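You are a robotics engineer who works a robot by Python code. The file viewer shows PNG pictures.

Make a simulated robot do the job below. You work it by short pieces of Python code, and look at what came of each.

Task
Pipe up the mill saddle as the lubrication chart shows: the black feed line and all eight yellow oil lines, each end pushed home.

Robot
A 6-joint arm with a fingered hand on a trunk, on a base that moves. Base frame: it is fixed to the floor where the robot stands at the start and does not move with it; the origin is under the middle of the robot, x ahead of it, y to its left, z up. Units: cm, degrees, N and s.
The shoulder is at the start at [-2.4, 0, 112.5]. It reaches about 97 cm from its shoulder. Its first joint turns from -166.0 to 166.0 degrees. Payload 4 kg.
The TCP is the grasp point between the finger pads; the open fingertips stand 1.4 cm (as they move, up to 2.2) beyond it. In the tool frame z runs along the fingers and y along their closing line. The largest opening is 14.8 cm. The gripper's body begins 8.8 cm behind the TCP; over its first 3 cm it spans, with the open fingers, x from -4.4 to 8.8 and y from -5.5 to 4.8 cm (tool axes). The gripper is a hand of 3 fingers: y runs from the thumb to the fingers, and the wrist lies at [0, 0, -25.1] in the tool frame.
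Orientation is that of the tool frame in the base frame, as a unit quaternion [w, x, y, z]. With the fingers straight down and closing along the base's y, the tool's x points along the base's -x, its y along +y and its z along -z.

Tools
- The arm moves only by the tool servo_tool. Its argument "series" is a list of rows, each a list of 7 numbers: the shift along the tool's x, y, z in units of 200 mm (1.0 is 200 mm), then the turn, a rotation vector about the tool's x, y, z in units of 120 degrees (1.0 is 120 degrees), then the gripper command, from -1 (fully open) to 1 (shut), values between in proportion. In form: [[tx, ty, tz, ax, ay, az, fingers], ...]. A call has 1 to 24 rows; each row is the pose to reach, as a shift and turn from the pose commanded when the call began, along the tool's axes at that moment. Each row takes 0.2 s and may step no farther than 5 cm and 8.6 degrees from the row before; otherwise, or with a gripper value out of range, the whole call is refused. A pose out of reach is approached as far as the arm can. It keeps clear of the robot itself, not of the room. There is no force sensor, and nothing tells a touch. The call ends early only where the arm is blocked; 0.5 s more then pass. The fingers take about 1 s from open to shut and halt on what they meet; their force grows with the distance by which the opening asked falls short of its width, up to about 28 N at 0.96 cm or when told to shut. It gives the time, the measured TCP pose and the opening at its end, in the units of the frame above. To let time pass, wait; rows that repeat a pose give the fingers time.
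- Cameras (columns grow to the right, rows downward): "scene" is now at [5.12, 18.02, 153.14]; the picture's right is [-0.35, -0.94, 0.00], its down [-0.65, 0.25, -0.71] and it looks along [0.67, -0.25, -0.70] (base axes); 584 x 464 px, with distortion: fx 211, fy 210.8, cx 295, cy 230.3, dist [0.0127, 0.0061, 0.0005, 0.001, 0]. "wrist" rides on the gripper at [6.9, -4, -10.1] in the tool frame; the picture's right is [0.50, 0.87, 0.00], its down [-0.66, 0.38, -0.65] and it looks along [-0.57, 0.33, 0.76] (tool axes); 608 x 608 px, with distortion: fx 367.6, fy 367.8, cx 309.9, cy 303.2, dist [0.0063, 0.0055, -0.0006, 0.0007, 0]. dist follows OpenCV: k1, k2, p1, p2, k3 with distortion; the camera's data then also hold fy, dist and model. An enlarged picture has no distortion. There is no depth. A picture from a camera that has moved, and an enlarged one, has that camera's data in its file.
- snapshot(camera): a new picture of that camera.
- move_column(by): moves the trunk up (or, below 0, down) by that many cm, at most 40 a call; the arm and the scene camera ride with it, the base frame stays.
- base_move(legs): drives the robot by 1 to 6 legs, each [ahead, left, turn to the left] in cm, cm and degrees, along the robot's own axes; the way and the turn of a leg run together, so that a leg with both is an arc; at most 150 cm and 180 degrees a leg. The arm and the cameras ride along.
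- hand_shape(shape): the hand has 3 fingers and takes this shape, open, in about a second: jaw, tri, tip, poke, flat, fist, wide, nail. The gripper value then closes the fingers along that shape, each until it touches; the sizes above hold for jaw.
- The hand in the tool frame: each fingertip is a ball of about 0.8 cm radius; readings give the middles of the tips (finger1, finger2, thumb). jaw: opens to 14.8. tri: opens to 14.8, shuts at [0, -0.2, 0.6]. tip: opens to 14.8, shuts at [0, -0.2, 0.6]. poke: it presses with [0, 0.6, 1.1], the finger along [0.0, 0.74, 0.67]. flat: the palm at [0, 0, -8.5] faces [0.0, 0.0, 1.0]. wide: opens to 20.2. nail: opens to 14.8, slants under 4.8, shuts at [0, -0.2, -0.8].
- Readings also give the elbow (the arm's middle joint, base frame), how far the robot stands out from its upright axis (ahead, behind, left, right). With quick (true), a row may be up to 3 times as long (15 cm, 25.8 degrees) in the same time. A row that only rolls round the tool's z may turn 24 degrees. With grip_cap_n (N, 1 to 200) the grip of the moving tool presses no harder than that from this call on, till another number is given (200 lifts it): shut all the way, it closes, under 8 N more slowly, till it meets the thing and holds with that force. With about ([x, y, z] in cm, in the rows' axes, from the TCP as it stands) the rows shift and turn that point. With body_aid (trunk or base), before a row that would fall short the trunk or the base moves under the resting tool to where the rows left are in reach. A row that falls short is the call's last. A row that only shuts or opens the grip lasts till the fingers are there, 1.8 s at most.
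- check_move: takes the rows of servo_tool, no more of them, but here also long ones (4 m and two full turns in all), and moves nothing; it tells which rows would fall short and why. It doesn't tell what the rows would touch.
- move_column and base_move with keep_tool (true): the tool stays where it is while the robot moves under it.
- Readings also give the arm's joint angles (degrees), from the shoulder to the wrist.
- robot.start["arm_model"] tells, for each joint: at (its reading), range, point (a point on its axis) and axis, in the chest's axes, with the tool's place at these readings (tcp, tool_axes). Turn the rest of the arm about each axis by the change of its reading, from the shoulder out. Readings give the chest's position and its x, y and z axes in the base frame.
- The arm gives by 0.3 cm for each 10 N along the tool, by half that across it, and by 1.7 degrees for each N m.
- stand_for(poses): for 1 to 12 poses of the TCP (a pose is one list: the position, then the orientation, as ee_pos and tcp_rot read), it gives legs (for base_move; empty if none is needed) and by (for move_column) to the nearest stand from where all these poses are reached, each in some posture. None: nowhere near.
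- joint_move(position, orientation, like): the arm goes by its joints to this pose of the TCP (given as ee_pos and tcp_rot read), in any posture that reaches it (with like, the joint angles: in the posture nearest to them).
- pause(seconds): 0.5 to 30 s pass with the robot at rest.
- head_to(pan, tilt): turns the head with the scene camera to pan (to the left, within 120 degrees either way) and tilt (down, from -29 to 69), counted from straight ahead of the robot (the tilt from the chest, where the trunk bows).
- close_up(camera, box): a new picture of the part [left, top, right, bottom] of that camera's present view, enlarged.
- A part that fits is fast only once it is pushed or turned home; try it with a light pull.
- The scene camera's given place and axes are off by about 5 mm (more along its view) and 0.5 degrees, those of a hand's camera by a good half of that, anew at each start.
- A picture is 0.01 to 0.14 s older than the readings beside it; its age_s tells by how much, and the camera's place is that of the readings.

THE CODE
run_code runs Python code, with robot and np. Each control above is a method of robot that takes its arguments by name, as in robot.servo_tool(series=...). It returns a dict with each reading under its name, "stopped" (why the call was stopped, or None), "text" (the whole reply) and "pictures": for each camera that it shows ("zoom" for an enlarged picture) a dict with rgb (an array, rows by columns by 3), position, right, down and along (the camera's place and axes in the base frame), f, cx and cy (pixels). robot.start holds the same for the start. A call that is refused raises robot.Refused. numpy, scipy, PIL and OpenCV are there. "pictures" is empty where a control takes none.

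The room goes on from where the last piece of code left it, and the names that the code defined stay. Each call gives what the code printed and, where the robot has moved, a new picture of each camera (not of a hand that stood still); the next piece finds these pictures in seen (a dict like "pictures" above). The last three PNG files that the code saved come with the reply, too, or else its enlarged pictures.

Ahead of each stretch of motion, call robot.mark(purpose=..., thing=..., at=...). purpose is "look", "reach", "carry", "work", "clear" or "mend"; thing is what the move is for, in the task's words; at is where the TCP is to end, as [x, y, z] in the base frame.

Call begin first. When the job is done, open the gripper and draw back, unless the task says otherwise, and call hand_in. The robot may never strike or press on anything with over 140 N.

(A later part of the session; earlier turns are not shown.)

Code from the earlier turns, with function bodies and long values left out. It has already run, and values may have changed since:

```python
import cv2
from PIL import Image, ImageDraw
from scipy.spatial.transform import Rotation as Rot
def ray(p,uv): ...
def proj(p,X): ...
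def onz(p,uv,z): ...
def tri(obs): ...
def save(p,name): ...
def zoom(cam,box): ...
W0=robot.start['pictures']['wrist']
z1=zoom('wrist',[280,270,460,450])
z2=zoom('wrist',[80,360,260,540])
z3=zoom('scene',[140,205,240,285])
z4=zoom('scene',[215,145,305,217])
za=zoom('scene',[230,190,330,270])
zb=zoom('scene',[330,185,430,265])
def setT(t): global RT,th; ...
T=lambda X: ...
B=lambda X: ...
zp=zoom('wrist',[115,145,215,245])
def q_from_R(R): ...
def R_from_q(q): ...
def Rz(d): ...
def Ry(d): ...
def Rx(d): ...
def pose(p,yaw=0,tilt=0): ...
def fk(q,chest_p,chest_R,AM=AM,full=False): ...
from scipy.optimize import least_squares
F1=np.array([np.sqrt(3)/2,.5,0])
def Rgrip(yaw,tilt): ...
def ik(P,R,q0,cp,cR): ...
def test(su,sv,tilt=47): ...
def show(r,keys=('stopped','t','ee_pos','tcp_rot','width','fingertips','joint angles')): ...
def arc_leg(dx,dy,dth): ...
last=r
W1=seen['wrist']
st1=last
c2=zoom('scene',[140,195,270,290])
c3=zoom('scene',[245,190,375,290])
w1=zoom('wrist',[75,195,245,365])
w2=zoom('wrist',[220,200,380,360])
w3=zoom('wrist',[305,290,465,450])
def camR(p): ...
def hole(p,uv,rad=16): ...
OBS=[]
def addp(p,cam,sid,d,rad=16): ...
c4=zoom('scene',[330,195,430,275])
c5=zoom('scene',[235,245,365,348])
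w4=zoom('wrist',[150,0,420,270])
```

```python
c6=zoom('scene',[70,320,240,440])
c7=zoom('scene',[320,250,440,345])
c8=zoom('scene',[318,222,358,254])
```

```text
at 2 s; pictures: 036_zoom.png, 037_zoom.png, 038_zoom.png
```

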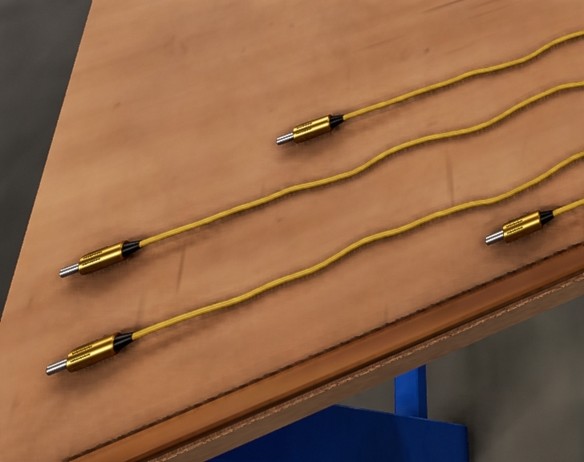

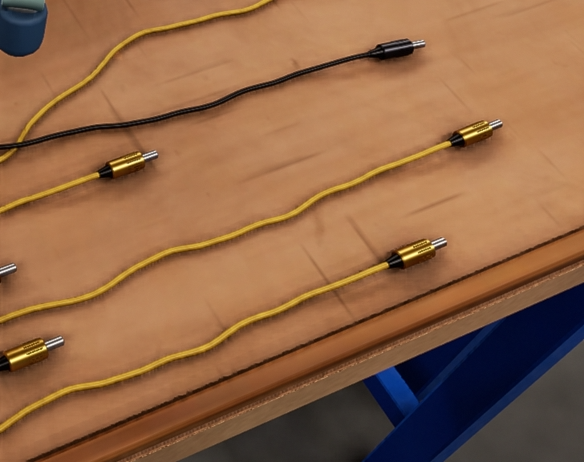

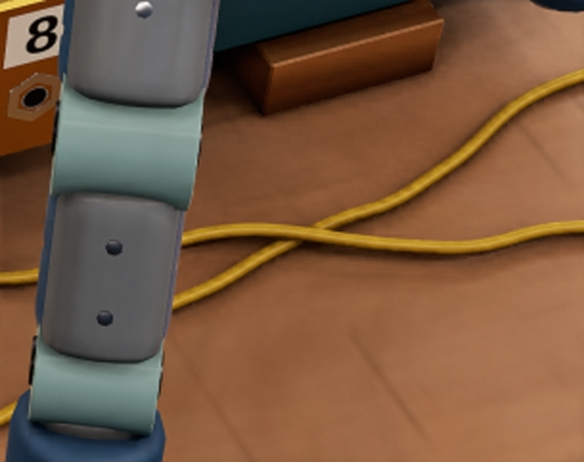

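```python
def addraw(p,cam,sid,d):
    for n,uv in d.items(): OBS.append((n,p,np.array(uv,float),cam,sid))
def addplug(p,cam,sid,d):
    for n,(t,b) in d.items():
        if t is not None: OBS.append((n+'.t',p,np.array(t,float),cam,sid))
        if b is not None: OBS.append((n+'.b',p,np.array(b,float),cam,sid))
addplug(za,'s',0,{'L1l':((317,89),None),'L2l':((464,142),(520,133)),'Kl':((230,165),(290,171)),'L3l':((337,217),(398,227)),'L6l':((193,337),(263,336)),'L8l':((25,393),(98,394)),'L5r':(None,(471,303)),'L7r':(None,(484,362))})
addplug(zb,'s',0,{'L2r':((546,62),(499,70)),'L1r':((451,117),(406,130)),'L3r':((525,196),(469,202)),'Kr':((473,283),(405,276)),'L4r':((138,293),(73,293)),'L6r':((518,363),(448,364)),'L8r':((394,431),(321,430))})
addplug(z3,'s',0,{'L7l':((151,271),(223,271)),'L5l':((177,209),(245,210)),'L4l':((380,172),(445,172))})
addplug(z1,'w',0,{'L7l':((453,467),(414,432)),'L5l':((376,504),(336,470)),'L4l':((201,428),(152,389)),'L8l':((234,194),(175,137))})
addplug(zp,'w',0,{'L7r':((242,138),(440,326)),'L5r':((107,331),(302,494))})
addplug(c4,'s',1,{'L2r':((379,63),(343,84)),'L1r':((326,155),(294,183)),'L3r':((441,237),(394,261)),'Kr':((449,368),(383,381))})
addplug(c5,'s',1,{'L1l':((85,70),(140,56)),'L2l':((251,92),(298,67)),'Kl':((29,195),(92,184)),'L3l':((163,227),(228,219)),'L4r':((524,164),(471,182)),'L5r':((395,268),(332,290)),'L7r':((438,336),(373,360)),'L6l':((69,441),(143,413))})
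addplug(w4,'w',1,{'L4r':((43,27),(154,98)),'L5r':((378,120),(468,184)),'L3l':((520,448),(464,391)),'L2l':((279,491),(196,470)),'Kl':((573,595),(520,551)),'L7r':(None,(531,43))})
addplug(w2,'w',1,{'L2l':((206,73),(65,39)),'L1l':((405,358),(301,309))})
addplug(c6,'s',1,{'L4l':((277,141),(343,117)),'L5l':((60,273),(140,243)),'L7l':((47,370),(133,336)),'L8l':((486,240),(553,213))})
addplug(c7,'s',1,{'L6r':((501,123),(451,142)),'L8r':((446,241),(388,263))})
CAL={'w':np.zeros(6),'s':np.zeros(6)}
def corr(p,d):
    R=camR(p);R2=R@Rot.from_rotvec(np.radians(d[3:6])).as_matrix()
    q=dict(p);q['position']=np.array(p['position'])+R@d[:3];q['right'],q['down'],q['along']=R2.T;return q
def normuv(p,uv):
    o,d=ray(p,uv);c=camR(p).T@d;return c[:2]/c[2]
MAN=['IN','1','2','3','4','5','6','7','8'];SAD=['A','B','C','D','E','F','G','H'];PORTS=['P']+MAN+SAD
def ba(verbose=True):
    global PT,CAL,NOISE
    names=sorted({o[0] for o in OBS});ni={n:i for i,n in enumerate(names)}
    sids=sorted({(o[3],o[4]) for o in OBS},key=str);si={s:i for i,s in enumerate(sids)}
    X0=[]
    for n in names:
        o=[(p,uv) for m,p,uv,c,s in OBS if m==n]
        X0.append(PT[n] if n in globals().get('PT',{}) else T(onz(*o[0],92.2 if n in PORTS else 87.8)))
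    nn=np.array([normuv(o[1],o[2]) for o in OBS]);pos=np.array([o[1]['position'] for o in OBS]);Rs=np.array([camR(o[1]) for o in OBS])
    ci=np.array([0 if o[3]=='w' else 1 for o in OBS]);sj=np.array([si[(o[3],o[4])] for o in OBS]);pi=np.array([ni[o[0]] for o in OBS])
    sig=np.array([(0.7 if o[0] in PORTS else 1.5)/o[1]['f'] for o in OBS])
    ns=len(sids)
    def f(x,raw=False):
        cal=x[:12].reshape(2,6);nz=x[12:12+6*ns].reshape(ns,6);g=x[12+6*ns:12+6*ns+3];X=x[15+6*ns:].reshape(-1,3)
        d=cal[ci]+nz[sj];c=np.einsum('nij,ni->nj',Rs,B(X)[pi]-pos)-d[:,:3]
        c=Rot.from_rotvec(np.radians(d[:,3:])).inv().apply(c)
        e=(c[:,:2]/c[:,2:]-nn)
        if raw: return e
        sg=np.sqrt(sig**2+(0.01/c[:,2])**2)
        r=[(e/sg[:,None]).ravel(),cal[0]/[.25,.25,.3,.3,.3,.3],cal[1]/[.4,.4,.6,.5,.5,.5],(nz/[.05,.05,.05,.06,.06,.06]).ravel()]
        s=[]
        for n,i in ni.items():
            if n.endswith('.t') : s.append((X[i,2]-g[0])/.05)
            elif n.endswith('.b'): s.append((X[i,2]-g[0])/.08)
            elif n in PORTS: s.append((X[i,2]-g[1])/(.01 if n in SAD else .03))
        for grp in (MAN,SAD):
            k=[n for n in grp if n in ni]
            s+= [(X[ni[n],0]-X[ni[k[0]],0]-g[2]*(X[ni[n],1]-X[ni[k[0]],1]))/.01 for n in k[1:]]
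        for grp in (MAN,SAD[:4],SAD[4:]):
            for a,b,c_ in zip(grp,grp[1:],grp[2:]):
                if all(n in ni for n in (a,b,c_)): s+=list((X[ni[a]]-2*X[ni[b]]+X[ni[c_]])/.01)
        return np.concatenate(r+[np.array(s)])
    x0=np.r_[CAL['w'],CAL['s'],np.zeros(6*ns),87.8,92.2,0,np.ravel(X0)]
    s=least_squares(f,x0,loss='soft_l1',f_scale=2.0);x=s.x
    CAL={'w':x[:6],'s':x[6:12]};NOISE={k:x[12+6*i:18+6*i] for k,i in si.items()}
    PT={n:x[15+6*ns:].reshape(-1,3)[i] for n,i in ni.items()}
    sd=np.sqrt(np.diag(np.linalg.inv(s.jac.T@s.jac)))
    e=f(x,True)*np.array([o[1]['f'] for o in OBS])[:,None]
    if verbose:
        print('w',CAL['w'],sd[:6]);print('s',CAL['s'],sd[6:12]);print('g',x[12+6*ns:15+6*ns],sd[12+6*ns:15+6*ns]);print('rms px',np.sqrt((e**2).mean()))
        print('outliers',[(o[0],o[3],o[4],a.round(1)) for o,a in zip(OBS,e) if np.abs(a).max()>4])
    return x[12+6*ns:15+6*ns]
G=ba()
for k,v in NOISE.items(): print(k,v)
for n in PORTS:
    if n in PT: print(n,PT[n])
for l in ['L1','L2','K','L3','L4','L5','L6','L7','L8']:
    for e in 'lr':
        t,b=PT[l+e+'.t'],PT[l+e+'.b'];print(l+e,t.round(2),'len',round(np.linalg.norm(t-b),2),'yaw',round(np.degrees(np.arctan2(*(t-b)[[1,0]])),1))
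```

```text
w [ 0.056 -0.064 -0.054 -0.108 -0.1   -0.146] [0.201 0.204 0.247 0.12  0.147 0.149]
s [-0.034 -0.062  0.037  0.017  0.549  0.089] [0.274 0.242 0.295 0.116 0.152 0.148]
g [88.411 93.464  0.009] [0.311 0.314 0.004]
rms px 0.47210981276948105
outliers []
('s', 0) [ 0.007 -0.019  0.004  0.002  0.019  0.013]
('s', 1) [-0.008  0.018 -0.004 -0.002 -0.012 -0.011]
('w', 0) [ 0.013 -0.023  0.01   0.018  0.012  0.016]
('w', 1) [-0.011  0.021 -0.011 -0.022 -0.016 -0.022]
P [88.097 49.923 93.469]
IN [84.993 20.549 93.462]
1 [84.962 17.324 93.462]
2 [84.932 14.098 93.462]
3 [84.902 10.873 93.462]
4 [84.872  7.649 93.462]
5 [84.842  4.425 93.462]
6 [84.812  1.201 93.462]
7 [84.782 -2.022 93.462]
8 [84.752 -5.246 93.461]
A [87.983 37.945 93.464]
B [87.948 34.217 93.464]
C [87.914 30.489 93.464]
D [87.879 26.762 93.464]
F [ 87.487 -15.202  93.463]
G [ 87.452 -18.918  93.464]
L1l [82.48 23.41 88.41] len 4.76 yaw 89.0
L1r [ 82.73 -38.01  88.41] len 4.84 yaw -68.2
L2l [75.25 11.04 88.41] len 4.77 yaw 104.4
L2r [ 90.88 -49.92  88.41] len 4.99 yaw -75.3
Kl [72.44 30.1  88.41] len 4.86 yaw 80.0
Kr [ 62.35 -31.93  88.41] len 4.92 yaw -98.3
L3l [66.27 21.32 88.41] len 4.72 yaw 76.4
L3r [ 72.27 -40.07  88.41] len 4.92 yaw -81.6
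L4l [61.68 56.34 88.41] len 4.77 yaw 89.8
L4r [61.34 -6.54 88.41] len 4.75 yaw -90.1
L5l [57.91 69.77 88.41] len 4.86 yaw 89.4
L5r [57.28  6.81 88.42] len 4.77 yaw -90.3
L6l [54.22 31.08 88.4 ] len 4.83 yaw 89.8
L6r [ 54.44 -31.93  88.41] len 4.85 yaw -89.8
L7l [52.18 69.14 88.4 ] len 4.85 yaw 89.7
L7r [51.82  6.15 88.41] len 4.83 yaw -90.9
L8l [49.17 41.8  88.41] len 4.8 yaw 89.5
L8r [ 48.47 -21.18  88.42] len 4.81 yaw -91.4
at 2 s; pictures: none, as the robot has not moved
```

```python
def C(p,cam): return corr(p,CAL[cam])
def tr(*o):
    X,e=tri([(C(p,c),uv) for p,c,uv in o]);return T(X).round(2),e
def onplane(p,cam,uv,ax,val):
    o,d=ray(C(p,cam),uv);o=T(o);d=T(d);return o+d*(val-o[ax])/d[ax]
print('slab front left top',tr((c2,'s',(249,207)),(z4,'s',(222,199)),(w3,'w',(351,493))))
print('slab rear left top',tr((c2,'s',(245,122)),(z4,'s',(244,131))))
print('body front left top',onplane(w3,'w',(371,428),0,88.0),onplane(c2,'s',(258,248),0,88.0),onplane(c2,'s',(255,232),0,88.5))
print('body front left bottom',onplane(w3,'w',(343,272),0,88.0))
print('manifold left bottom/top',onplane(w2,'w',(357,441),0,85.02),onplane(w2,'w',(356,550),0,85.02))
print('manifold right bottom',onplane(w1,'w',(92,103),0,84.75))
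print('pump',onplane(w3,'w',(427,277),0,88.1),onplane(w3,'w',(546,323),0,88.1),onplane(w3,'w',(469,431),0,88.1),onplane(w3,'w',(600,480),0,88.1))
print('reservoir cap',tr((c2,'s',(57,117)),(z4,'s',(78,57))))
h1=zoom('scene',[335,170,400,222])
```

```text
slab front left top (array([ 90.1 ,  40.41, 100.17]), [0.07, 0.07, 0.02])
slab rear left top (array([100.28,  40.16, 100.41]), [0.04, 0.04])
body front left top [88.    40.134 98.459] [88.    40.525 97.791] [88.5   40.344 99.027]
body front left bottom [88.    40.495 90.2  ]
manifold left bottom/top [85.02  22.704 91.21 ] [85.02  22.634 96.979]
manifold right bottom [84.75  -7.309 91.297]
pump [88.1   46.054 88.081] [88.1   53.736 87.768] [88.1  46.   96.56] [88.1   53.672 96.501]
reservoir cap (array([ 92.92,  49.78, 109.9 ]), [0.04, 0.04])
at 2 s; pictures: 039_zoom.png
```

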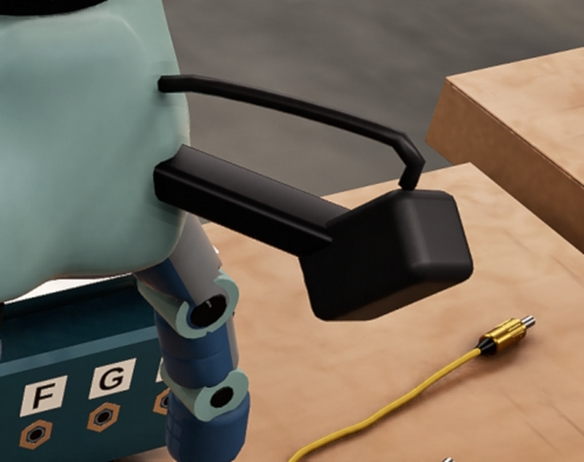

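```python
from scipy.spatial.transform import Slerp
from scipy.interpolate import PchipInterpolator
TILT=58.0
PIN=-0.9*F1+np.array([0,0,0.6])     # pinch point in the tool frame
def Rg(yaw,tilt=None,roll=0):
    R=Rgrip(yaw,TILT if tilt is None else tilt)
    d=np.array([np.cos(np.radians(yaw)),np.sin(np.radians(yaw)),0])
    return Rot.from_rotvec(d*np.radians(roll)).as_matrix()@R
def tcp_of(w):
    """w=[u,v,z (pinch point),yaw,tilt,roll] -> TCP pose in the base frame"""
    R=Rg(w[3],w[4],w[5]);return B(np.array(w[:3])-R@PIN),RT@R
def chest(r): return np.array(r['chest position']),np.array(r['chest axes']).T
wA=[72,-16,106,-25,TILT,0]
P_,R_=tcp_of(wA);qA,e=ik(P_,R_,[15,30,0,105,20,-40,50],*chest(last));print(qA,e)
q0=np.array(last['joint angles'])
for s in np.linspace(0,1,9):
    p,R,pts=fk(q0+(qA-q0)*s,*chest(last),full=True);print(round(s,2),T(p).round(1),T(R[:,2]).round(2),T(pts[5]).round(1))
q=qA
for w in [[77,-28,98,-55,TILT,-3],[81.44,-34.8,88.6,-68,TILT,-6],[64,-42,97,-60,TILT,0],[72,-30,97,-20,TILT,0],[81,-22.6,93.5,0,TILT,0],[85.3,-22.6,93.5,0,TILT,0]]:
    q,e=ik(*tcp_of(w),q,*chest(last));print(w,q.round(0),round(e,2))
```

```text
[ 29.455   6.91    0.    135.473 -12.127 -27.747  71.68 ] 3.081197222870021e-14
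0.0 [ 60.2   7.8 120.8] [-0.  0. -1.] [ 60.2   7.8 145.9]
0.12 [ 63.9   4.6 117.4] [ 0.12 -0.04 -0.99] [ 60.8   5.7 142.3]
0.25 [ 66.9   1.2 114.5] [ 0.24 -0.1  -0.97] [ 61.    3.6 138.8]
0.38 [ 69.3  -2.3 112.1] [ 0.35 -0.15 -0.93] [ 60.6   1.5 135.3]
0.5 [ 71.1  -5.7 110.2] [ 0.45 -0.2  -0.87] [ 59.8  -0.6 132. ]
0.62 [ 72.2  -8.8 108.7] [ 0.54 -0.25 -0.8 ] [ 58.6  -2.5 128.8]
0.75 [ 72.7 -11.6 107.7] [ 0.63 -0.29 -0.72] [ 56.9  -4.3 125.8]
0.88 [ 72.6 -14.  107.2] [ 0.7  -0.33 -0.63] [ 55.   -5.8 122.9]
1.0 [ 72.  -16.  107.1] [ 0.77 -0.36 -0.53] [ 52.7  -7.  120.4]
[77, -28, 98, -55, 58.0, -3] [ 24.  30.   0. 113.  52. -33.  31.] 0.0
[81.44, -34.8, 88.6, -68, 58.0, -6] [ 24.  51.   0.  87.  76. -38.  13.] 0.0
[64, -42, 97, -60, 58.0, 0] [ 47.  31.   0. 117.  16. -31.  58.] 0.0
[72, -30, 97, -20, 58.0, 0] [ 48.  30.   0. 120. -43. -40.  85.] 0.0
[81, -22.6, 93.5, 0, 58.0, 0] [ 41.  38.   0. 108. -59. -44.  91.] 0.0
[85.3, -22.6, 93.5, 0, 58.0, 0] [ 37.  41.   0. 101. -60. -40.  96.] 0.0
at 2 s; pictures: none, as the robot has not moved
```

```python
wA=[73,-19,103,-32,TILT,0]
P_,R_=tcp_of(wA);qA,e=ik(P_,R_,qA,*chest(last));print(qA,e)
robot.mark(purpose='reach',thing='yellow oil line, right plug',at=[float(x) for x in tcp_of([81.44,-34.8,88.6,-68,TILT,-6])[0]])
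last=robot.joint_move(position=[float(x) for x in P_],orientation=q_from_R(R_),like=[float(x) for x in qA]);print(last['text'])
print(P_,q_from_R(R_))
CMD=(P_,R_);WP=np.array(wA,float);GW=14.8
```

```text
[ 28.364  13.64    0.    132.314   2.561 -30.519  62.876] 2.59423927478797e-14
t: 5.4
ee_pos: [61.27, -43.94, 104.18]
tcp_rot: [0.32, 0.857, -0.173, 0.364]
width: 14.8
shape: jaw
fingertips: [[7.05, 4.1, 0.59], [-7.07, 4.08, 0.69], [-0.02, -8.24, 0.6]]
joint angles: [28.4, 13.6, 0.0, 132.4, 2.1, -30.6, 63.3]
elbow: [37.27, -11.21, 146.16]
trunk travel left (down, up): [-27.5, 4.2]
robot x, y, heading: [27.05, -0.75, -21.0]
stands out: [52.8, 27.8, 35.7, 34.4]
chest position: [22.08, 1.11, 112.94]
chest axes: [[0.925, -0.3561, -0.1322], [0.3593, 0.9332, 0.0], [0.1233, -0.0475, 0.9912]]
head pan, tilt: [-20.7, 44.4]
[ 61.323 -43.873 104.081] [0.32124457394308126, 0.8570614581741289, -0.17437112441295521, 0.3631009385770378]
at 5 s; pictures: scene, wrist
```

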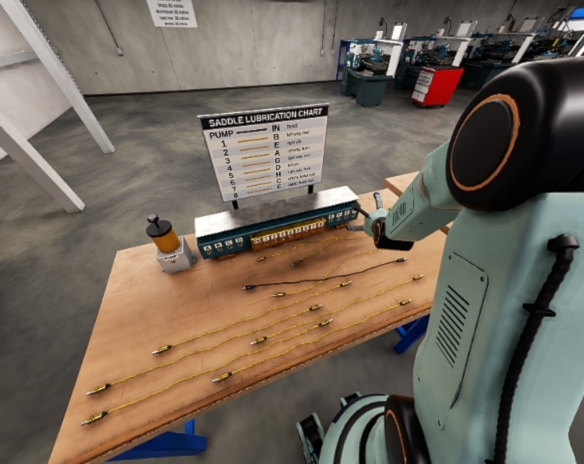

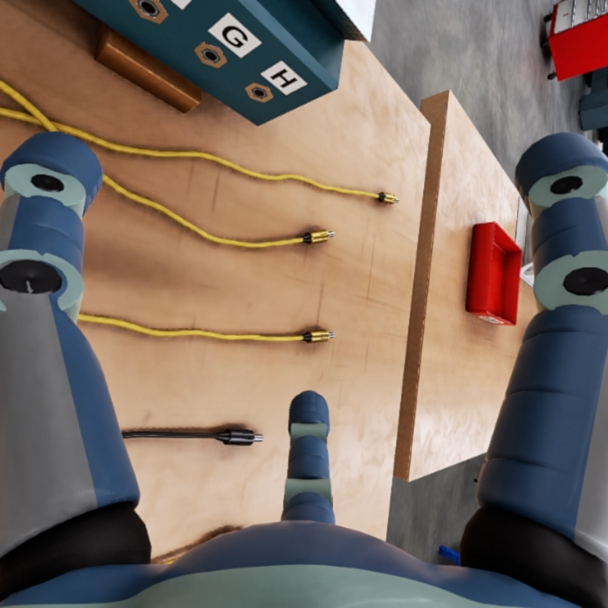

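```python
S2=seen['scene'];W2=seen['wrist']
a1=zoom('wrist',[120,0,290,170])
a2=zoom('wrist',[280,165,410,295])
a3=zoom('wrist',[200,310,350,460])
```

```text
at 5 s; pictures: 042_zoom.png, 043_zoom.png, 044_zoom.png
```

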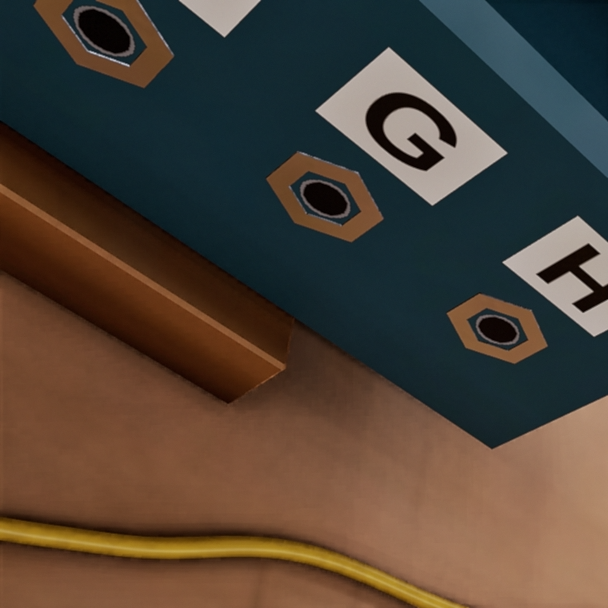

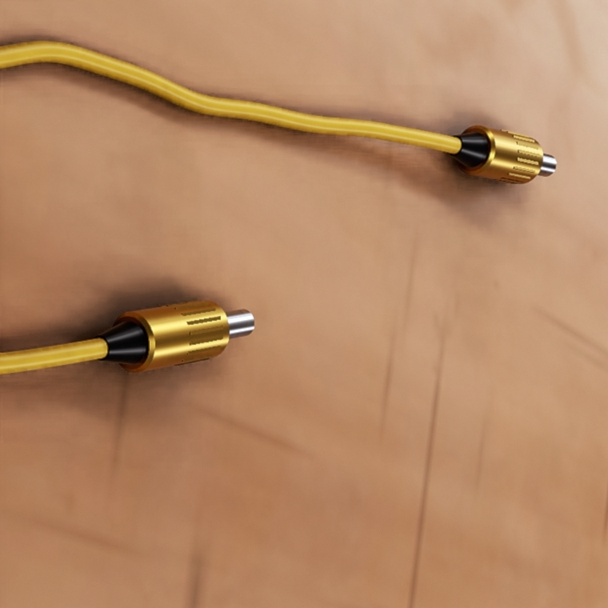

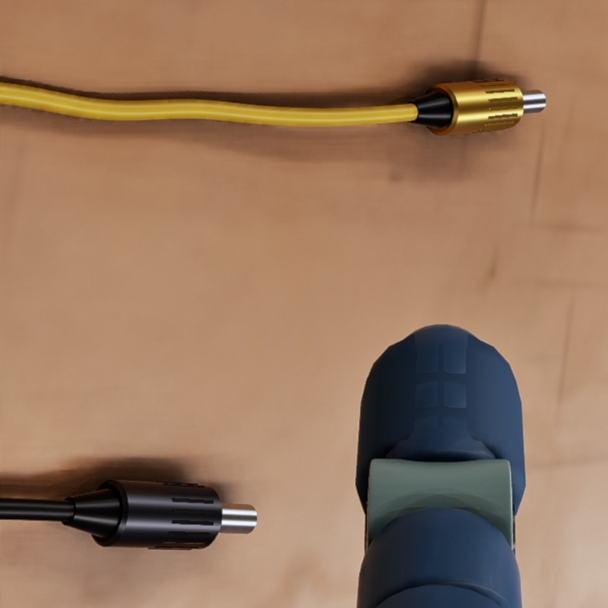

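```python
a4=zoom('scene',[195,98,335,208])
a5=zoom('scene',[290,185,385,260])
```

```text
at 5 s; pictures: 045_zoom.png, 046_zoom.png
```

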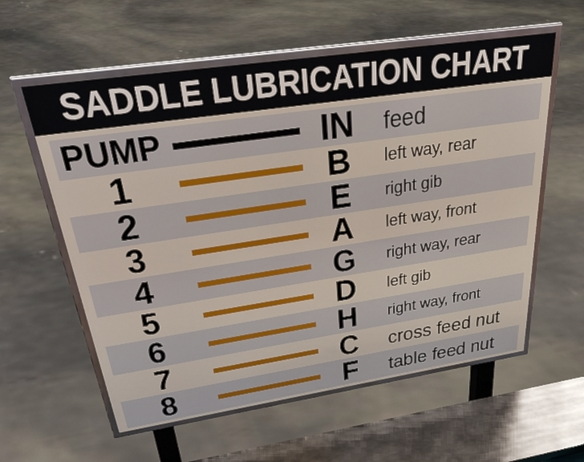

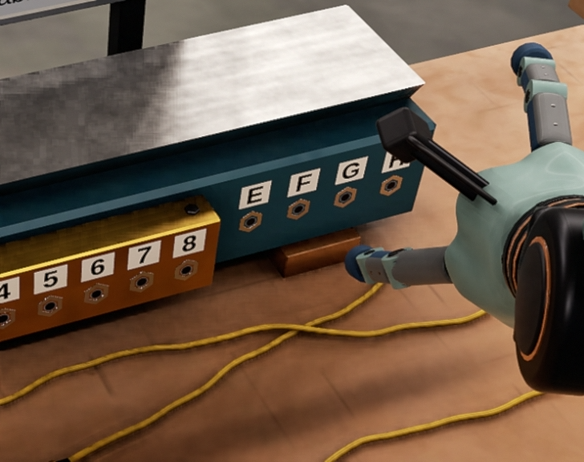

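```python
addp(a1,'w',2,{'F':(104,31),'G':(325,199),'H':(497,330)},45)
addp(a5,'s',1,{'E':(251,221),'F':(299,209),'G':(346,197),'H':(391,186),'8':(187,270),'7':(142,281),'6':(97,293),'5':(51,305)},9)
addplug(a2,'w',2,{'L1r':((247,321),(106,348)),'L2r':((550,166),(461,145))})
addplug(a3,'w',2,{'L3r':((540,100),(415,112)),'Kr':((252,518),(70,511))})
G=ba()
for k,v in NOISE.items(): print(k,v)
for n in PORTS:
    if n in PT: print(n,PT[n])
def plugs():
  for l in ['L1','L2','K','L3','L4','L5','L6','L7','L8']:
    for e in 'lr':
        t,b=PT[l+e+'.t'],PT[l+e+'.b'];print(l+e,t.round(2),'len',round(np.linalg.norm(t-b),2),'yaw',round(np.degrees(np.arctan2(*(t-b)[[1,0]])),1))
plugs()
```

```text
F [103.7  30.9] 1427; G [324.8 198.5] 941; H [497.2 329.4] 637; 
E [250.3 221.4] 41; F [298.1 208.9] 37; G [344.7 196.9] 40; H [390.6 185. ] 40; 8 [185.8 269.8] 44; 7 [141.3 281.8] 44; 6 [ 95.8 293.8] 45; 5 [ 49.8 305.8] 46; 
w [-0.076 -0.371 -0.301 -0.16  -0.1   -0.233] [0.115 0.128 0.223 0.111 0.11  0.132]
s [0.369 0.059 0.091 0.076 0.55  0.035] [0.186 0.158 0.275 0.094 0.119 0.134]
g [88.606 93.684  0.009] [0.261 0.261 0.003]
rms px 0.5265251937553118
outliers []
('s', 0) [ 0.001 -0.012 -0.001 -0.007  0.018  0.017]
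('s', 1) [ 0.004  0.013  0.001  0.008 -0.011 -0.017]
('w', 0) [ 0.019 -0.025  0.025  0.03   0.018  0.021]
('w', 1) [-0.022  0.02  -0.022 -0.032 -0.02  -0.015]
('w', 2) [-0.001 -0.007 -0.011 -0.005 -0.002 -0.015]
P [87.651 49.395 93.688]
IN [84.601 20.166 93.679]
1 [84.573 16.956 93.68 ]
2 [84.545 13.746 93.681]
3 [84.517 10.536 93.681]
4 [84.49   7.326 93.682]
5 [84.462  4.117 93.683]
6 [84.434  0.909 93.683]
7 [84.406 -2.299 93.683]
8 [84.379 -5.508 93.683]
A [87.555 37.478 93.683]
B [87.523 33.768 93.684]
C [87.491 30.059 93.684]
D [87.459 26.349 93.684]
E [ 87.129 -11.731  93.684]
F [ 87.098 -15.454  93.684]
G [ 87.065 -19.178  93.684]
H [ 87.032 -22.903  93.684]
L1l [82.13 23.02 88.6 ] len 4.73 yaw 89.1
L1r [ 82.51 -38.09  88.58] len 4.75 yaw -66.6
L2l [74.94 10.69 88.61] len 4.75 yaw 104.5
L2r [ 90.66 -50.07  88.6 ] len 4.75 yaw -75.8
Kl [72.12 29.66 88.6 ] len 4.84 yaw 80.0
Kr [ 62.18 -32.11  88.59] len 4.85 yaw -97.8
L3l [65.98 20.92 88.6 ] len 4.7 yaw 76.5
L3r [ 72.07 -40.22  88.59] len 4.8 yaw -81.2
L4l [61.37 55.77 88.6 ] len 4.75 yaw 89.9
L4r [61.1  -6.82 88.6 ] len 4.73 yaw -90.0
L5l [57.61 69.12 88.6 ] len 4.83 yaw 89.5
L5r [57.04  6.46 88.62] len 4.75 yaw -90.3
L6l [53.98 30.63 88.6 ] len 4.81 yaw 89.9
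L6r [ 54.27 -32.15  88.61] len 4.83 yaw -89.7
L7l [51.91 68.49 88.6 ] len 4.83 yaw 89.7
L7r [51.61  5.79 88.61] len 4.81 yaw -90.9
L8l [48.94 41.28 88.6 ] len 4.78 yaw 89.6
L8r [ 48.3  -21.43  88.61] len 4.79 yaw -91.4
at 5 s; pictures: none, as the robot has not moved
```

```python
from scipy.interpolate import CubicSpline
def plan(wps,step=3.2,astep=7.0,ease=True,nmin=2):
    """wps: rows [u,v,z,yaw,tilt,roll,width]; starts at the current commanded pose"""
    W=np.array([list(WP)+[GW]]+[list(w) for w in wps],float)
    def cost(a,b):
        Pa,Ra=tcp_of(a);Pb,Rb=tcp_of(b)
        return max(np.linalg.norm(Pa-Pb)/step,np.degrees(Rot.from_matrix(Ra.T@Rb).magnitude())/astep,abs(a[6]-b[6])/3.0,1e-4)
    s=np.r_[0,np.cumsum([cost(a,b) for a,b in zip(W,W[1:])])]
    f=PchipInterpolator(s,W,axis=0);ss=np.linspace(0,s[-1],120);D=f(ss)
    c=np.r_[0,np.cumsum([cost(a,b) for a,b in zip(D,D[1:])])];Lc=c[-1]
    ramp=min(1.5,Lc/2) if ease else 0
    n=max(nmin,int(np.ceil(Lc+ramp)));t=np.linspace(0,1,400)
    if ease and ramp>0:
        a=min(0.5,ramp/(Lc+ramp));v=np.minimum(1,np.minimum(t/a,(1-t)/a))+1e-6
    else: v=np.ones_like(t)
    x=np.cumsum(v);x=(x-x[0])/(x[-1]-x[0])
    out=f(np.interp(np.interp(np.arange(1,n+1)/n,t,x)*Lc,c,ss));out[-1]=W[-1]
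    return out
def rows_of(path,cmd=None):
    P0,R0_=cmd or CMD;rows=[]
    for w in path:
        P,R=tcp_of(w)
        rows.append([float(x) for x in np.r_[R0_.T@(P-P0)/20,np.degrees(Rot.from_matrix(R0_.T@R).as_rotvec())/120,np.clip(1-2*w[6]/14.8,-1,1)]])
    return rows
def sim(path,verbose=False):
    q=np.array(last['joint angles']);worst=0;Q=[]
    for w in path:
        q2,e=ik(*tcp_of(w),q,*chest(last));worst=max(worst,e);Q.append(np.r_[q2,np.abs(q2-q).max()]);q=q2
    Q=np.array(Q)
    if verbose: print(Q.round(0))
    return dict(n=len(path),err=round(worst,2),maxstep=round(Q[:,7].max(),1),j6=(round(Q[:,5].min()),round(Q[:,5].max())),j4=round(Q[:,3].max()),end=q.round(0))
def pinch_now(r=None):
    r=r or last;R=R_from_q(r['tcp_rot']);return T(np.array(r['ee_pos'])+R@PIN)
def run(path,**kw):
    global last,CMD,WP,GW
    path=np.array(path,float)
    nch=int(np.ceil(len(path)/24))
    for ch in np.array_split(path,nch):
        last=robot.servo_tool(series=rows_of(ch),**kw)
        CMD=tcp_of(ch[-1]);WP=ch[-1][:6].copy();GW=ch[-1][6]
        if last['stopped']: print('STOPPED',last['text']);break
    R=R_from_q(last['tcp_rot'])
    print('t',last['t'],'pinch',pinch_now().round(2),'err',(pinch_now()-WP[:3]).round(2),'rot',T(np.degrees(Rot.from_matrix(R@CMD[1].T).as_rotvec())).round(2),'w',last['width'],last['fingertips'],'q',last['joint angles'])
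    return last
def mark(purpose,thing,w): robot.mark(purpose=purpose,thing=thing,at=[round(float(x),1) for x in tcp_of(w)[0]])
def dvec(yaw): return np.array([np.cos(np.radians(yaw)),np.sin(np.radians(yaw)),0])
APIN=3.42
yaw=-66.6;gp=PT['L1r.t']-APIN*dvec(yaw);print(gp)
p=plan([[78.5,-30,97,-58,TILT,3,6.0],[gp[0]-0.5,gp[1]-0.2,92.0,yaw,TILT,6,3.2]])
print(sim(p));print(Rg(yaw,TILT,6)@np.array([7.3,-4.2,-11]-PIN),Rg(yaw,TILT,-6)@np.array([7.3,-4.2,-11]-PIN))
print(robot.check_move(series=rows_of(p))['text'])
```

```text
[ 81.153 -34.956  88.585]
{'n': 9, 'err': np.float64(0.0), 'maxstep': np.float64(11.1), 'j6': (-32, -30), 'j4': 131, 'end': array([ 28.,  45.,   0.,  95.,  60., -32.,  36.])}
[ 2.816  8.98  11.195] [4.829 9.851 9.672]
every row is in reach
fingertips at the last pose, as now bent (base frame): [[62.1, -66.6, 99.7], [55.9, -60.3, 88.6], [70.0, -59.7, 90.0]]
at 5 s; pictures: scene, wrist
```

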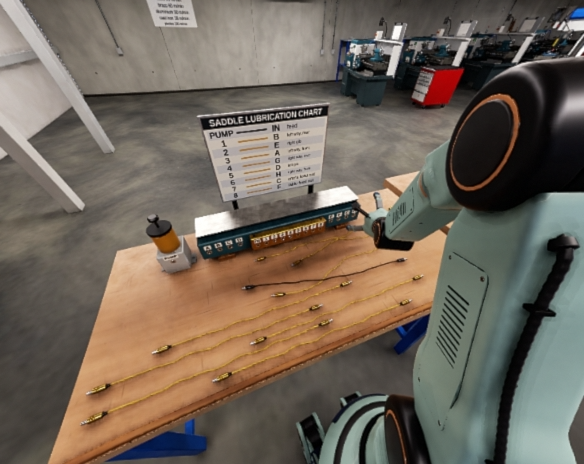

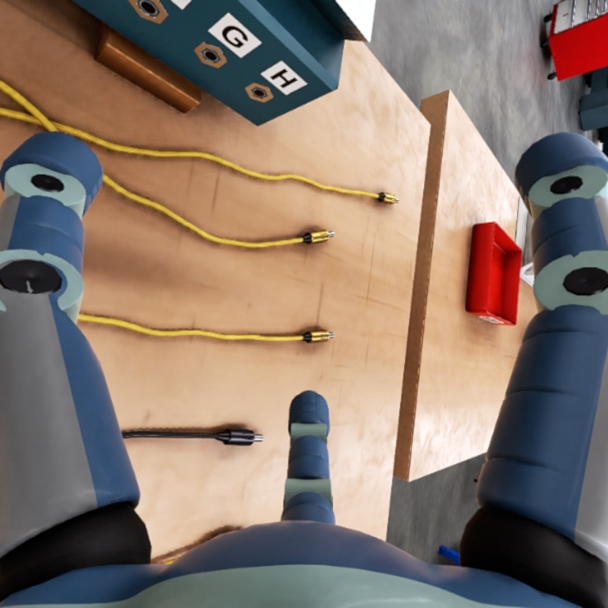

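```python
p=plan([[78.5,-30,97,-58,TILT,2,6.0],[gp[0]-0.3,gp[1]-0.1,91.6,yaw,TILT,4,3.2]])
run(p);
```

```text
t 7.7 pinch [ 80.81 -35.02  91.41] err [-0.05  0.04 -0.19] rot [-0.3   0.21  0.05] w 3.85 [[2.04, 1.22, 0.5], [-2.0, 1.22, 0.54], [-0.01, -2.75, 0.47]] q [26.9, 45.5, 0.0, 94.2, 62.1, -33.1, 31.7]
at 8 s; pictures: scene, wrist
```

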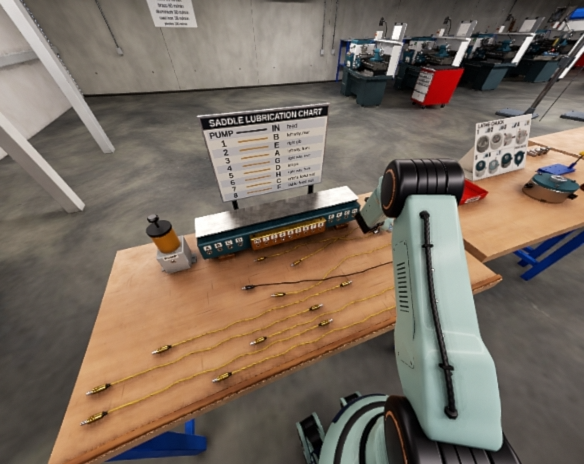

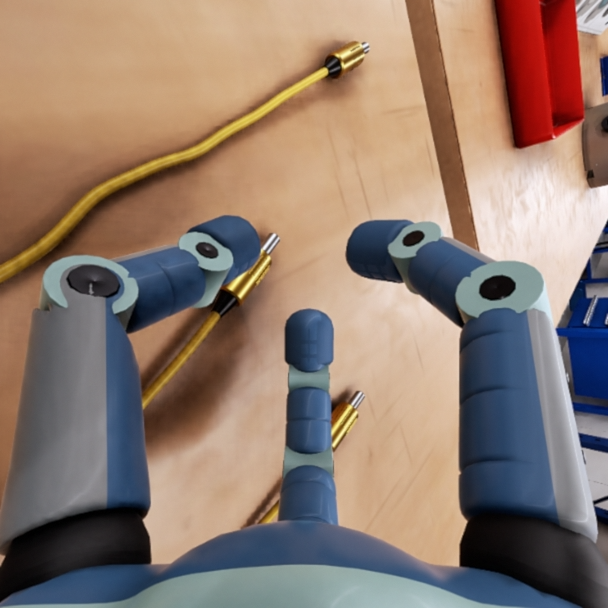

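```python
W3=seen['wrist'];st3=last
def toolray(p,uv,r):
    o,d=ray(C(p,'w'),uv);R=R_from_q(r['tcp_rot']);return R.T@(o-np.array(r['ee_pos'])),R.T@d
def fing(p,uv,r,rad,off=0.8):
    o,d=toolray(p,uv,r);n=np.cross([0,0,1.],rad);n=n*np.sign(n@o);t=(off-n@o)/(n@d);X=o+t*d;return np.array([X@rad,X[2]]).round(2)
TH=np.array([0,-1.,0]);F2=np.array([-np.sqrt(3)/2,.5,0])
print('f1',[fing(W3,uv,st3,F1) for uv in[(414,237),(496,288)]],fing(W3,(372,249),st3,F1,0),fing(W3,(526,520),st3,F1,0))
print('th',[fing(W3,uv,st3,TH) for uv in[(207,249),(93,283)]],fing(W3,(232,246),st3,TH,0),fing(W3,(72,530),st3,TH,0))
print('open f1',[fing(W1,uv,st1,F1) for uv in[(566,185),(589,282)]])
print('open th',[fing(W1,uv,st1,TH) for uv in[(47,183),(27,277)]])
R=R_from_q(st3['tcp_rot'])
print(proj(C(W3,'w'),np.array(st3['ee_pos'])+np.array(st3['fingertips'])@R.T))
print(proj(C(W1,'w'),np.array(st1['ee_pos'])+np.array(st1['fingertips'])@R_from_q(st1['tcp_rot']).T))
print(proj(C(W3,'w'),B([PT['L1r.t'],PT['L1r.b'],PT['L2r.t'],PT['L2r.b'],PT['L3r.t']])))
b1=zoom('wrist',[170,190,450,470])
b2=zoom('scene',[335,180,415,244])
r_=robot.snapshot(camera='wrist');print(r_['text'])
```

```text
f1 [array([ 4.2 , -1.01]), array([ 5.35, -4.08])] [2.76 0.57] [ 4.14 -8.14]
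th [array([ 3.6 , -1.22]), array([ 5.5 , -4.06])] [2.83 0.67] [ 3.88 -8.26]
open f1 [array([ 7.94, -1.24]), array([ 6.81, -4.54])]
open th [array([ 8.12, -1.44]), array([ 6.94, -4.55])]
[[362.464 255.481]
 [305.029 326.347]
 [233.197 250.313]]
[[545.16  179.316]
 [310.427 405.134]
 [ 76.661 176.018]]
[[276.36  232.566]
 [218.896 308.964]
 [367.232  44.359]
 [327.696  66.768]
 [361.769 390.541]]
taken
at 8 s; pictures: 051_zoom.png, 052_zoom.png
```

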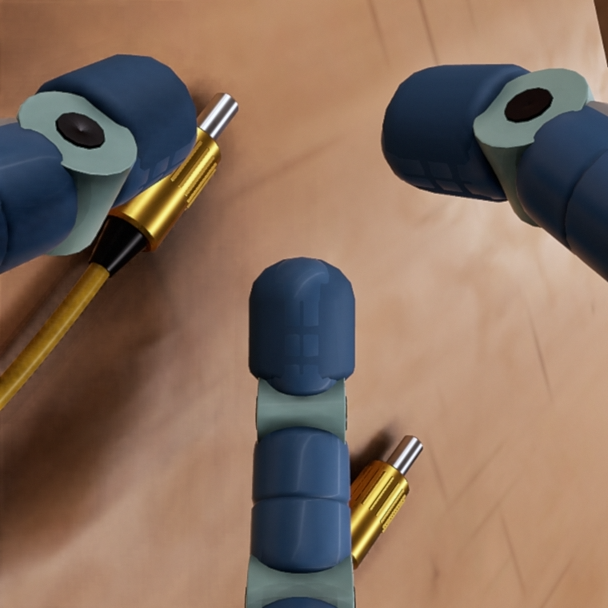

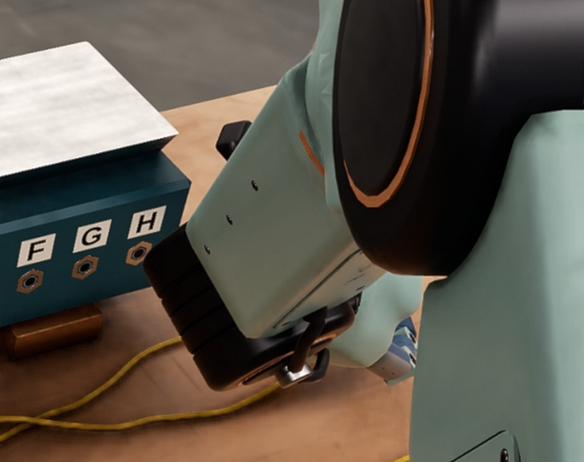

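```python
b3=zoom('wrist',[195,220,300,325])
b4=zoom('wrist',[305,15,395,105])
b5=zoom('wrist',[300,370,400,470])
```

```text
at 8 s; pictures: 054_zoom.png, 055_zoom.png, 056_zoom.png
```

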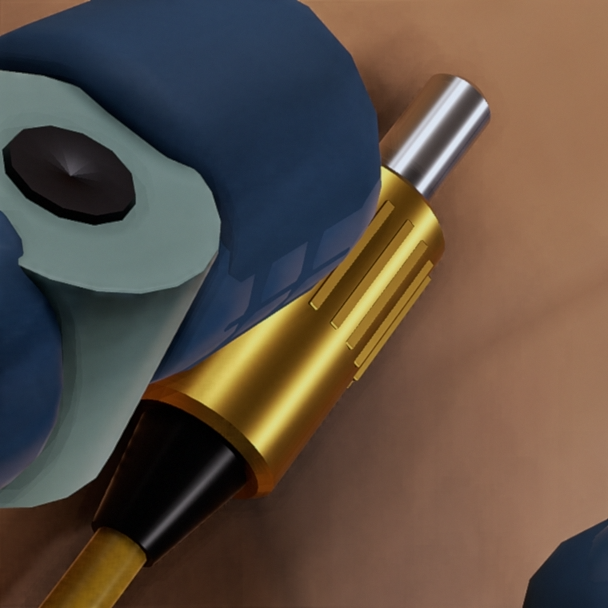

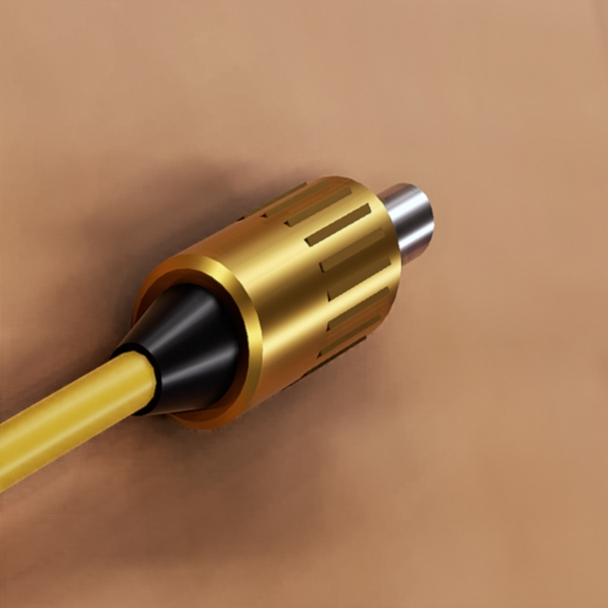

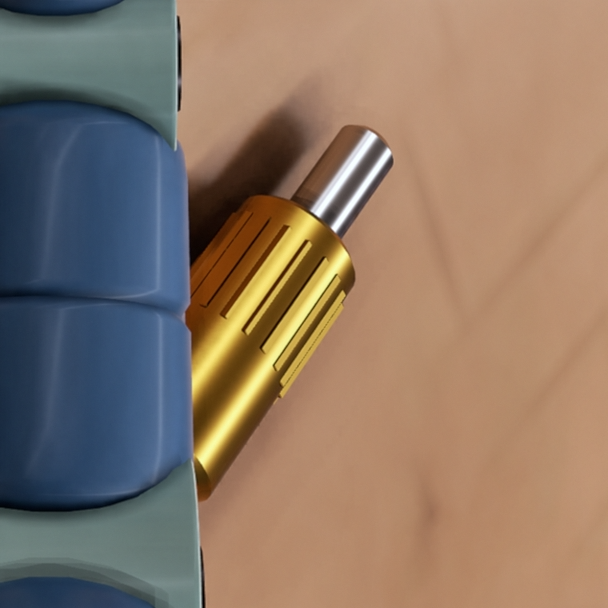

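```python
addplug(b3,'w',3,{'L1r':((466,98),(120,541))})
addplug(b4,'w',3,{'L2r':((411,217),(135,381))})
addplug(b5,'w',3,{'L3r':((371,145),None)})
G=ba()
for k,v in NOISE.items(): print(k,v)
PROF=[(0,.24),(.07,.3),(1.3,.3),(1.3,.64),(1.4,.74),(3.8,.74),(3.9,.64),(3.9,.52),(4.76,.3)]
def circ(c,d,r,n=48):
    a=np.cross(d,[0,0,1.]);a/=np.linalg.norm(a);b=np.cross(d,a);t=np.linspace(0,2*np.pi,n+1)
    return c+r*(np.outer(np.cos(t),a)+np.outer(np.sin(t),b))
def draw_plug(dr,p,tip,d,col=(0,255,0),prof=None):
    for s,r in prof or PROF:
        uv=proj(p,B(circ(tip-s*d,d,r)));dr.line([tuple(x) for x in uv],fill=col,width=1)
def cn(p,sid): return corr(p,CAL['w']+NOISE.get(('w',sid),0))
ims=[]
for p,n in((b3,'L1r'),(b4,'L2r'),(b5,'L3r')):
    im=Image.fromarray(p['rgb']);dr=ImageDraw.Draw(im);t,b=PT[n+'.t'],PT[n+'.b'];d=(t-b)/np.linalg.norm(t-b);print(n,t,d,np.linalg.norm(t-b))
    draw_plug(dr,cn(p,3),t,d);im.save(f'ov_{n}.png')
```

```text
w [-0.092 -0.45  -0.266 -0.21  -0.108 -0.245] [0.109 0.115 0.19  0.106 0.104 0.121]
s [0.513 0.073 0.188 0.071 0.47  0.049] [0.166 0.146 0.242 0.093 0.11  0.128]
g [88.601 93.676  0.009] [0.213 0.214 0.003]
rms px 0.5832826776653799
outliers [('L2r.b', 'w', 2, array([-4.6,  0.5]))]
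('s', 0) [ 0.008 -0.014  0.009 -0.001  0.02   0.008]
('s', 1) [-0.001  0.015 -0.007  0.002 -0.014 -0.008]
('w', 0) [ 0.012 -0.019  0.034  0.039  0.027  0.014]
('w', 1) [-0.012  0.02  -0.02  -0.034 -0.008 -0.007]
('w', 2) [-0.035  0.024 -0.018 -0.039 -0.031 -0.033]
('w', 3) [ 0.03  -0.04  -0.002  0.025  0.008  0.016]
L1r [ 82.439 -38.002  88.597] [ 0.386 -0.922 -0.   ] 4.754195238339401
L2r [ 90.58 -49.92  88.59] [ 0.254 -0.967 -0.01 ] 4.9009019516378975
L3r [ 72.048 -40.124  88.595] [ 0.151 -0.989 -0.002] 4.799824587482468
at 8 s; pictures: ov_L1r.png, ov_L2r.png, ov_L3r.png
```

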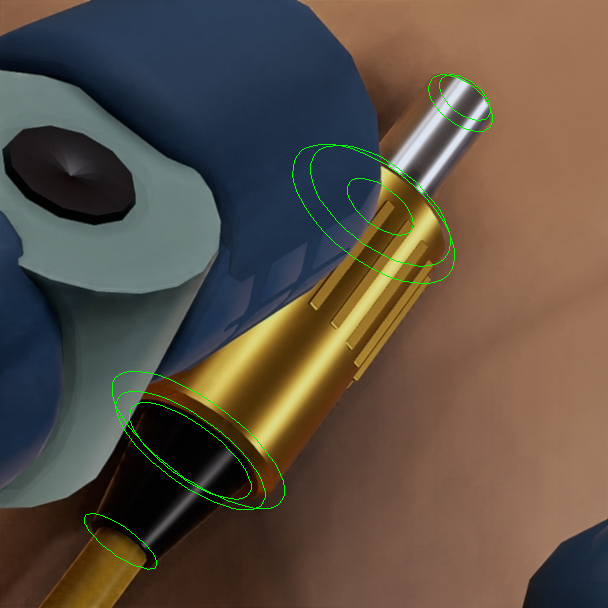

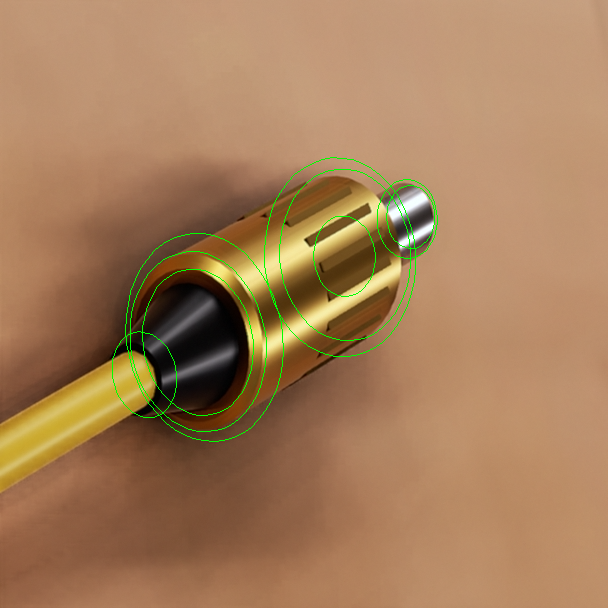

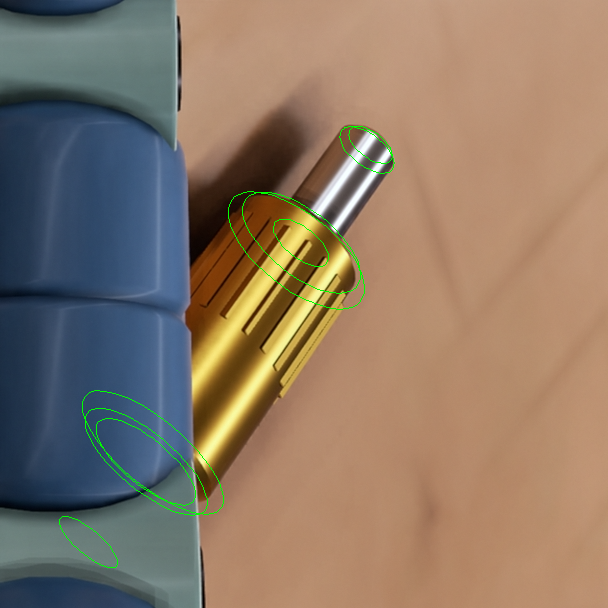

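```python
PROF=[(0,.22),(.07,.28),(1.27,.28),(1.27,.55),(1.36,.64),(3.79,.64),(3.88,.55),(3.88,.47),(4.76,.26)]
LEFT=np.array([.5,-np.sqrt(3)/2,0])
def repin(newpin):
    global PIN,WP
    R=Rg(WP[3],WP[4],WP[5]);WP[:3]=WP[:3]+R@(newpin-PIN);PIN=newpin
repin(-0.83*F1+0.1*LEFT+np.array([0,0,.52]));print(WP,tcp_of(WP)[0]-CMD[0])
APIN=3.3;yaw=-67.3;gp=PT['L1r.t']-APIN*dvec(yaw)+[0.03,-0.03,0.1]
def W(p,yaw,roll,w,dz=0,tilt=None): return [p[0],p[1],p[2]+dz,yaw,TILT if tilt is None else tilt,roll,w]
path=[W(gp+[-.1,0,0],yaw,4,3.2,2.0),W(gp,yaw,4,3.0,1.1),W(gp,yaw,4,2.4,.5),W(gp,yaw,4,1.7,.26),W(gp,yaw,4,1.0,.2),W(gp,yaw,4,.3,.2)]
mark('reach','yellow oil line, right plug',path[-1])
run(path);
g1=zoom('wrist',[230,200,390,360])
```

```text
[ 80.926 -34.991  91.708 -66.6    58.      4.   ] [-0.  0.  0.]
t 9.9 pinch [ 81.23 -35.02  88.86] err [ 0.03 -0.03 -0.04] rot [ 0.11 -0.1   0.19] w 1.18 [[0.79, 0.46, 0.48], [-0.81, 0.7, 0.5], [0.03, -1.62, 0.57]] q [26.4, 49.2, 0.0, 92.0, 61.8, -34.3, 33.6]
at 10 s; pictures: scene, wrist, 058_zoom.png
```

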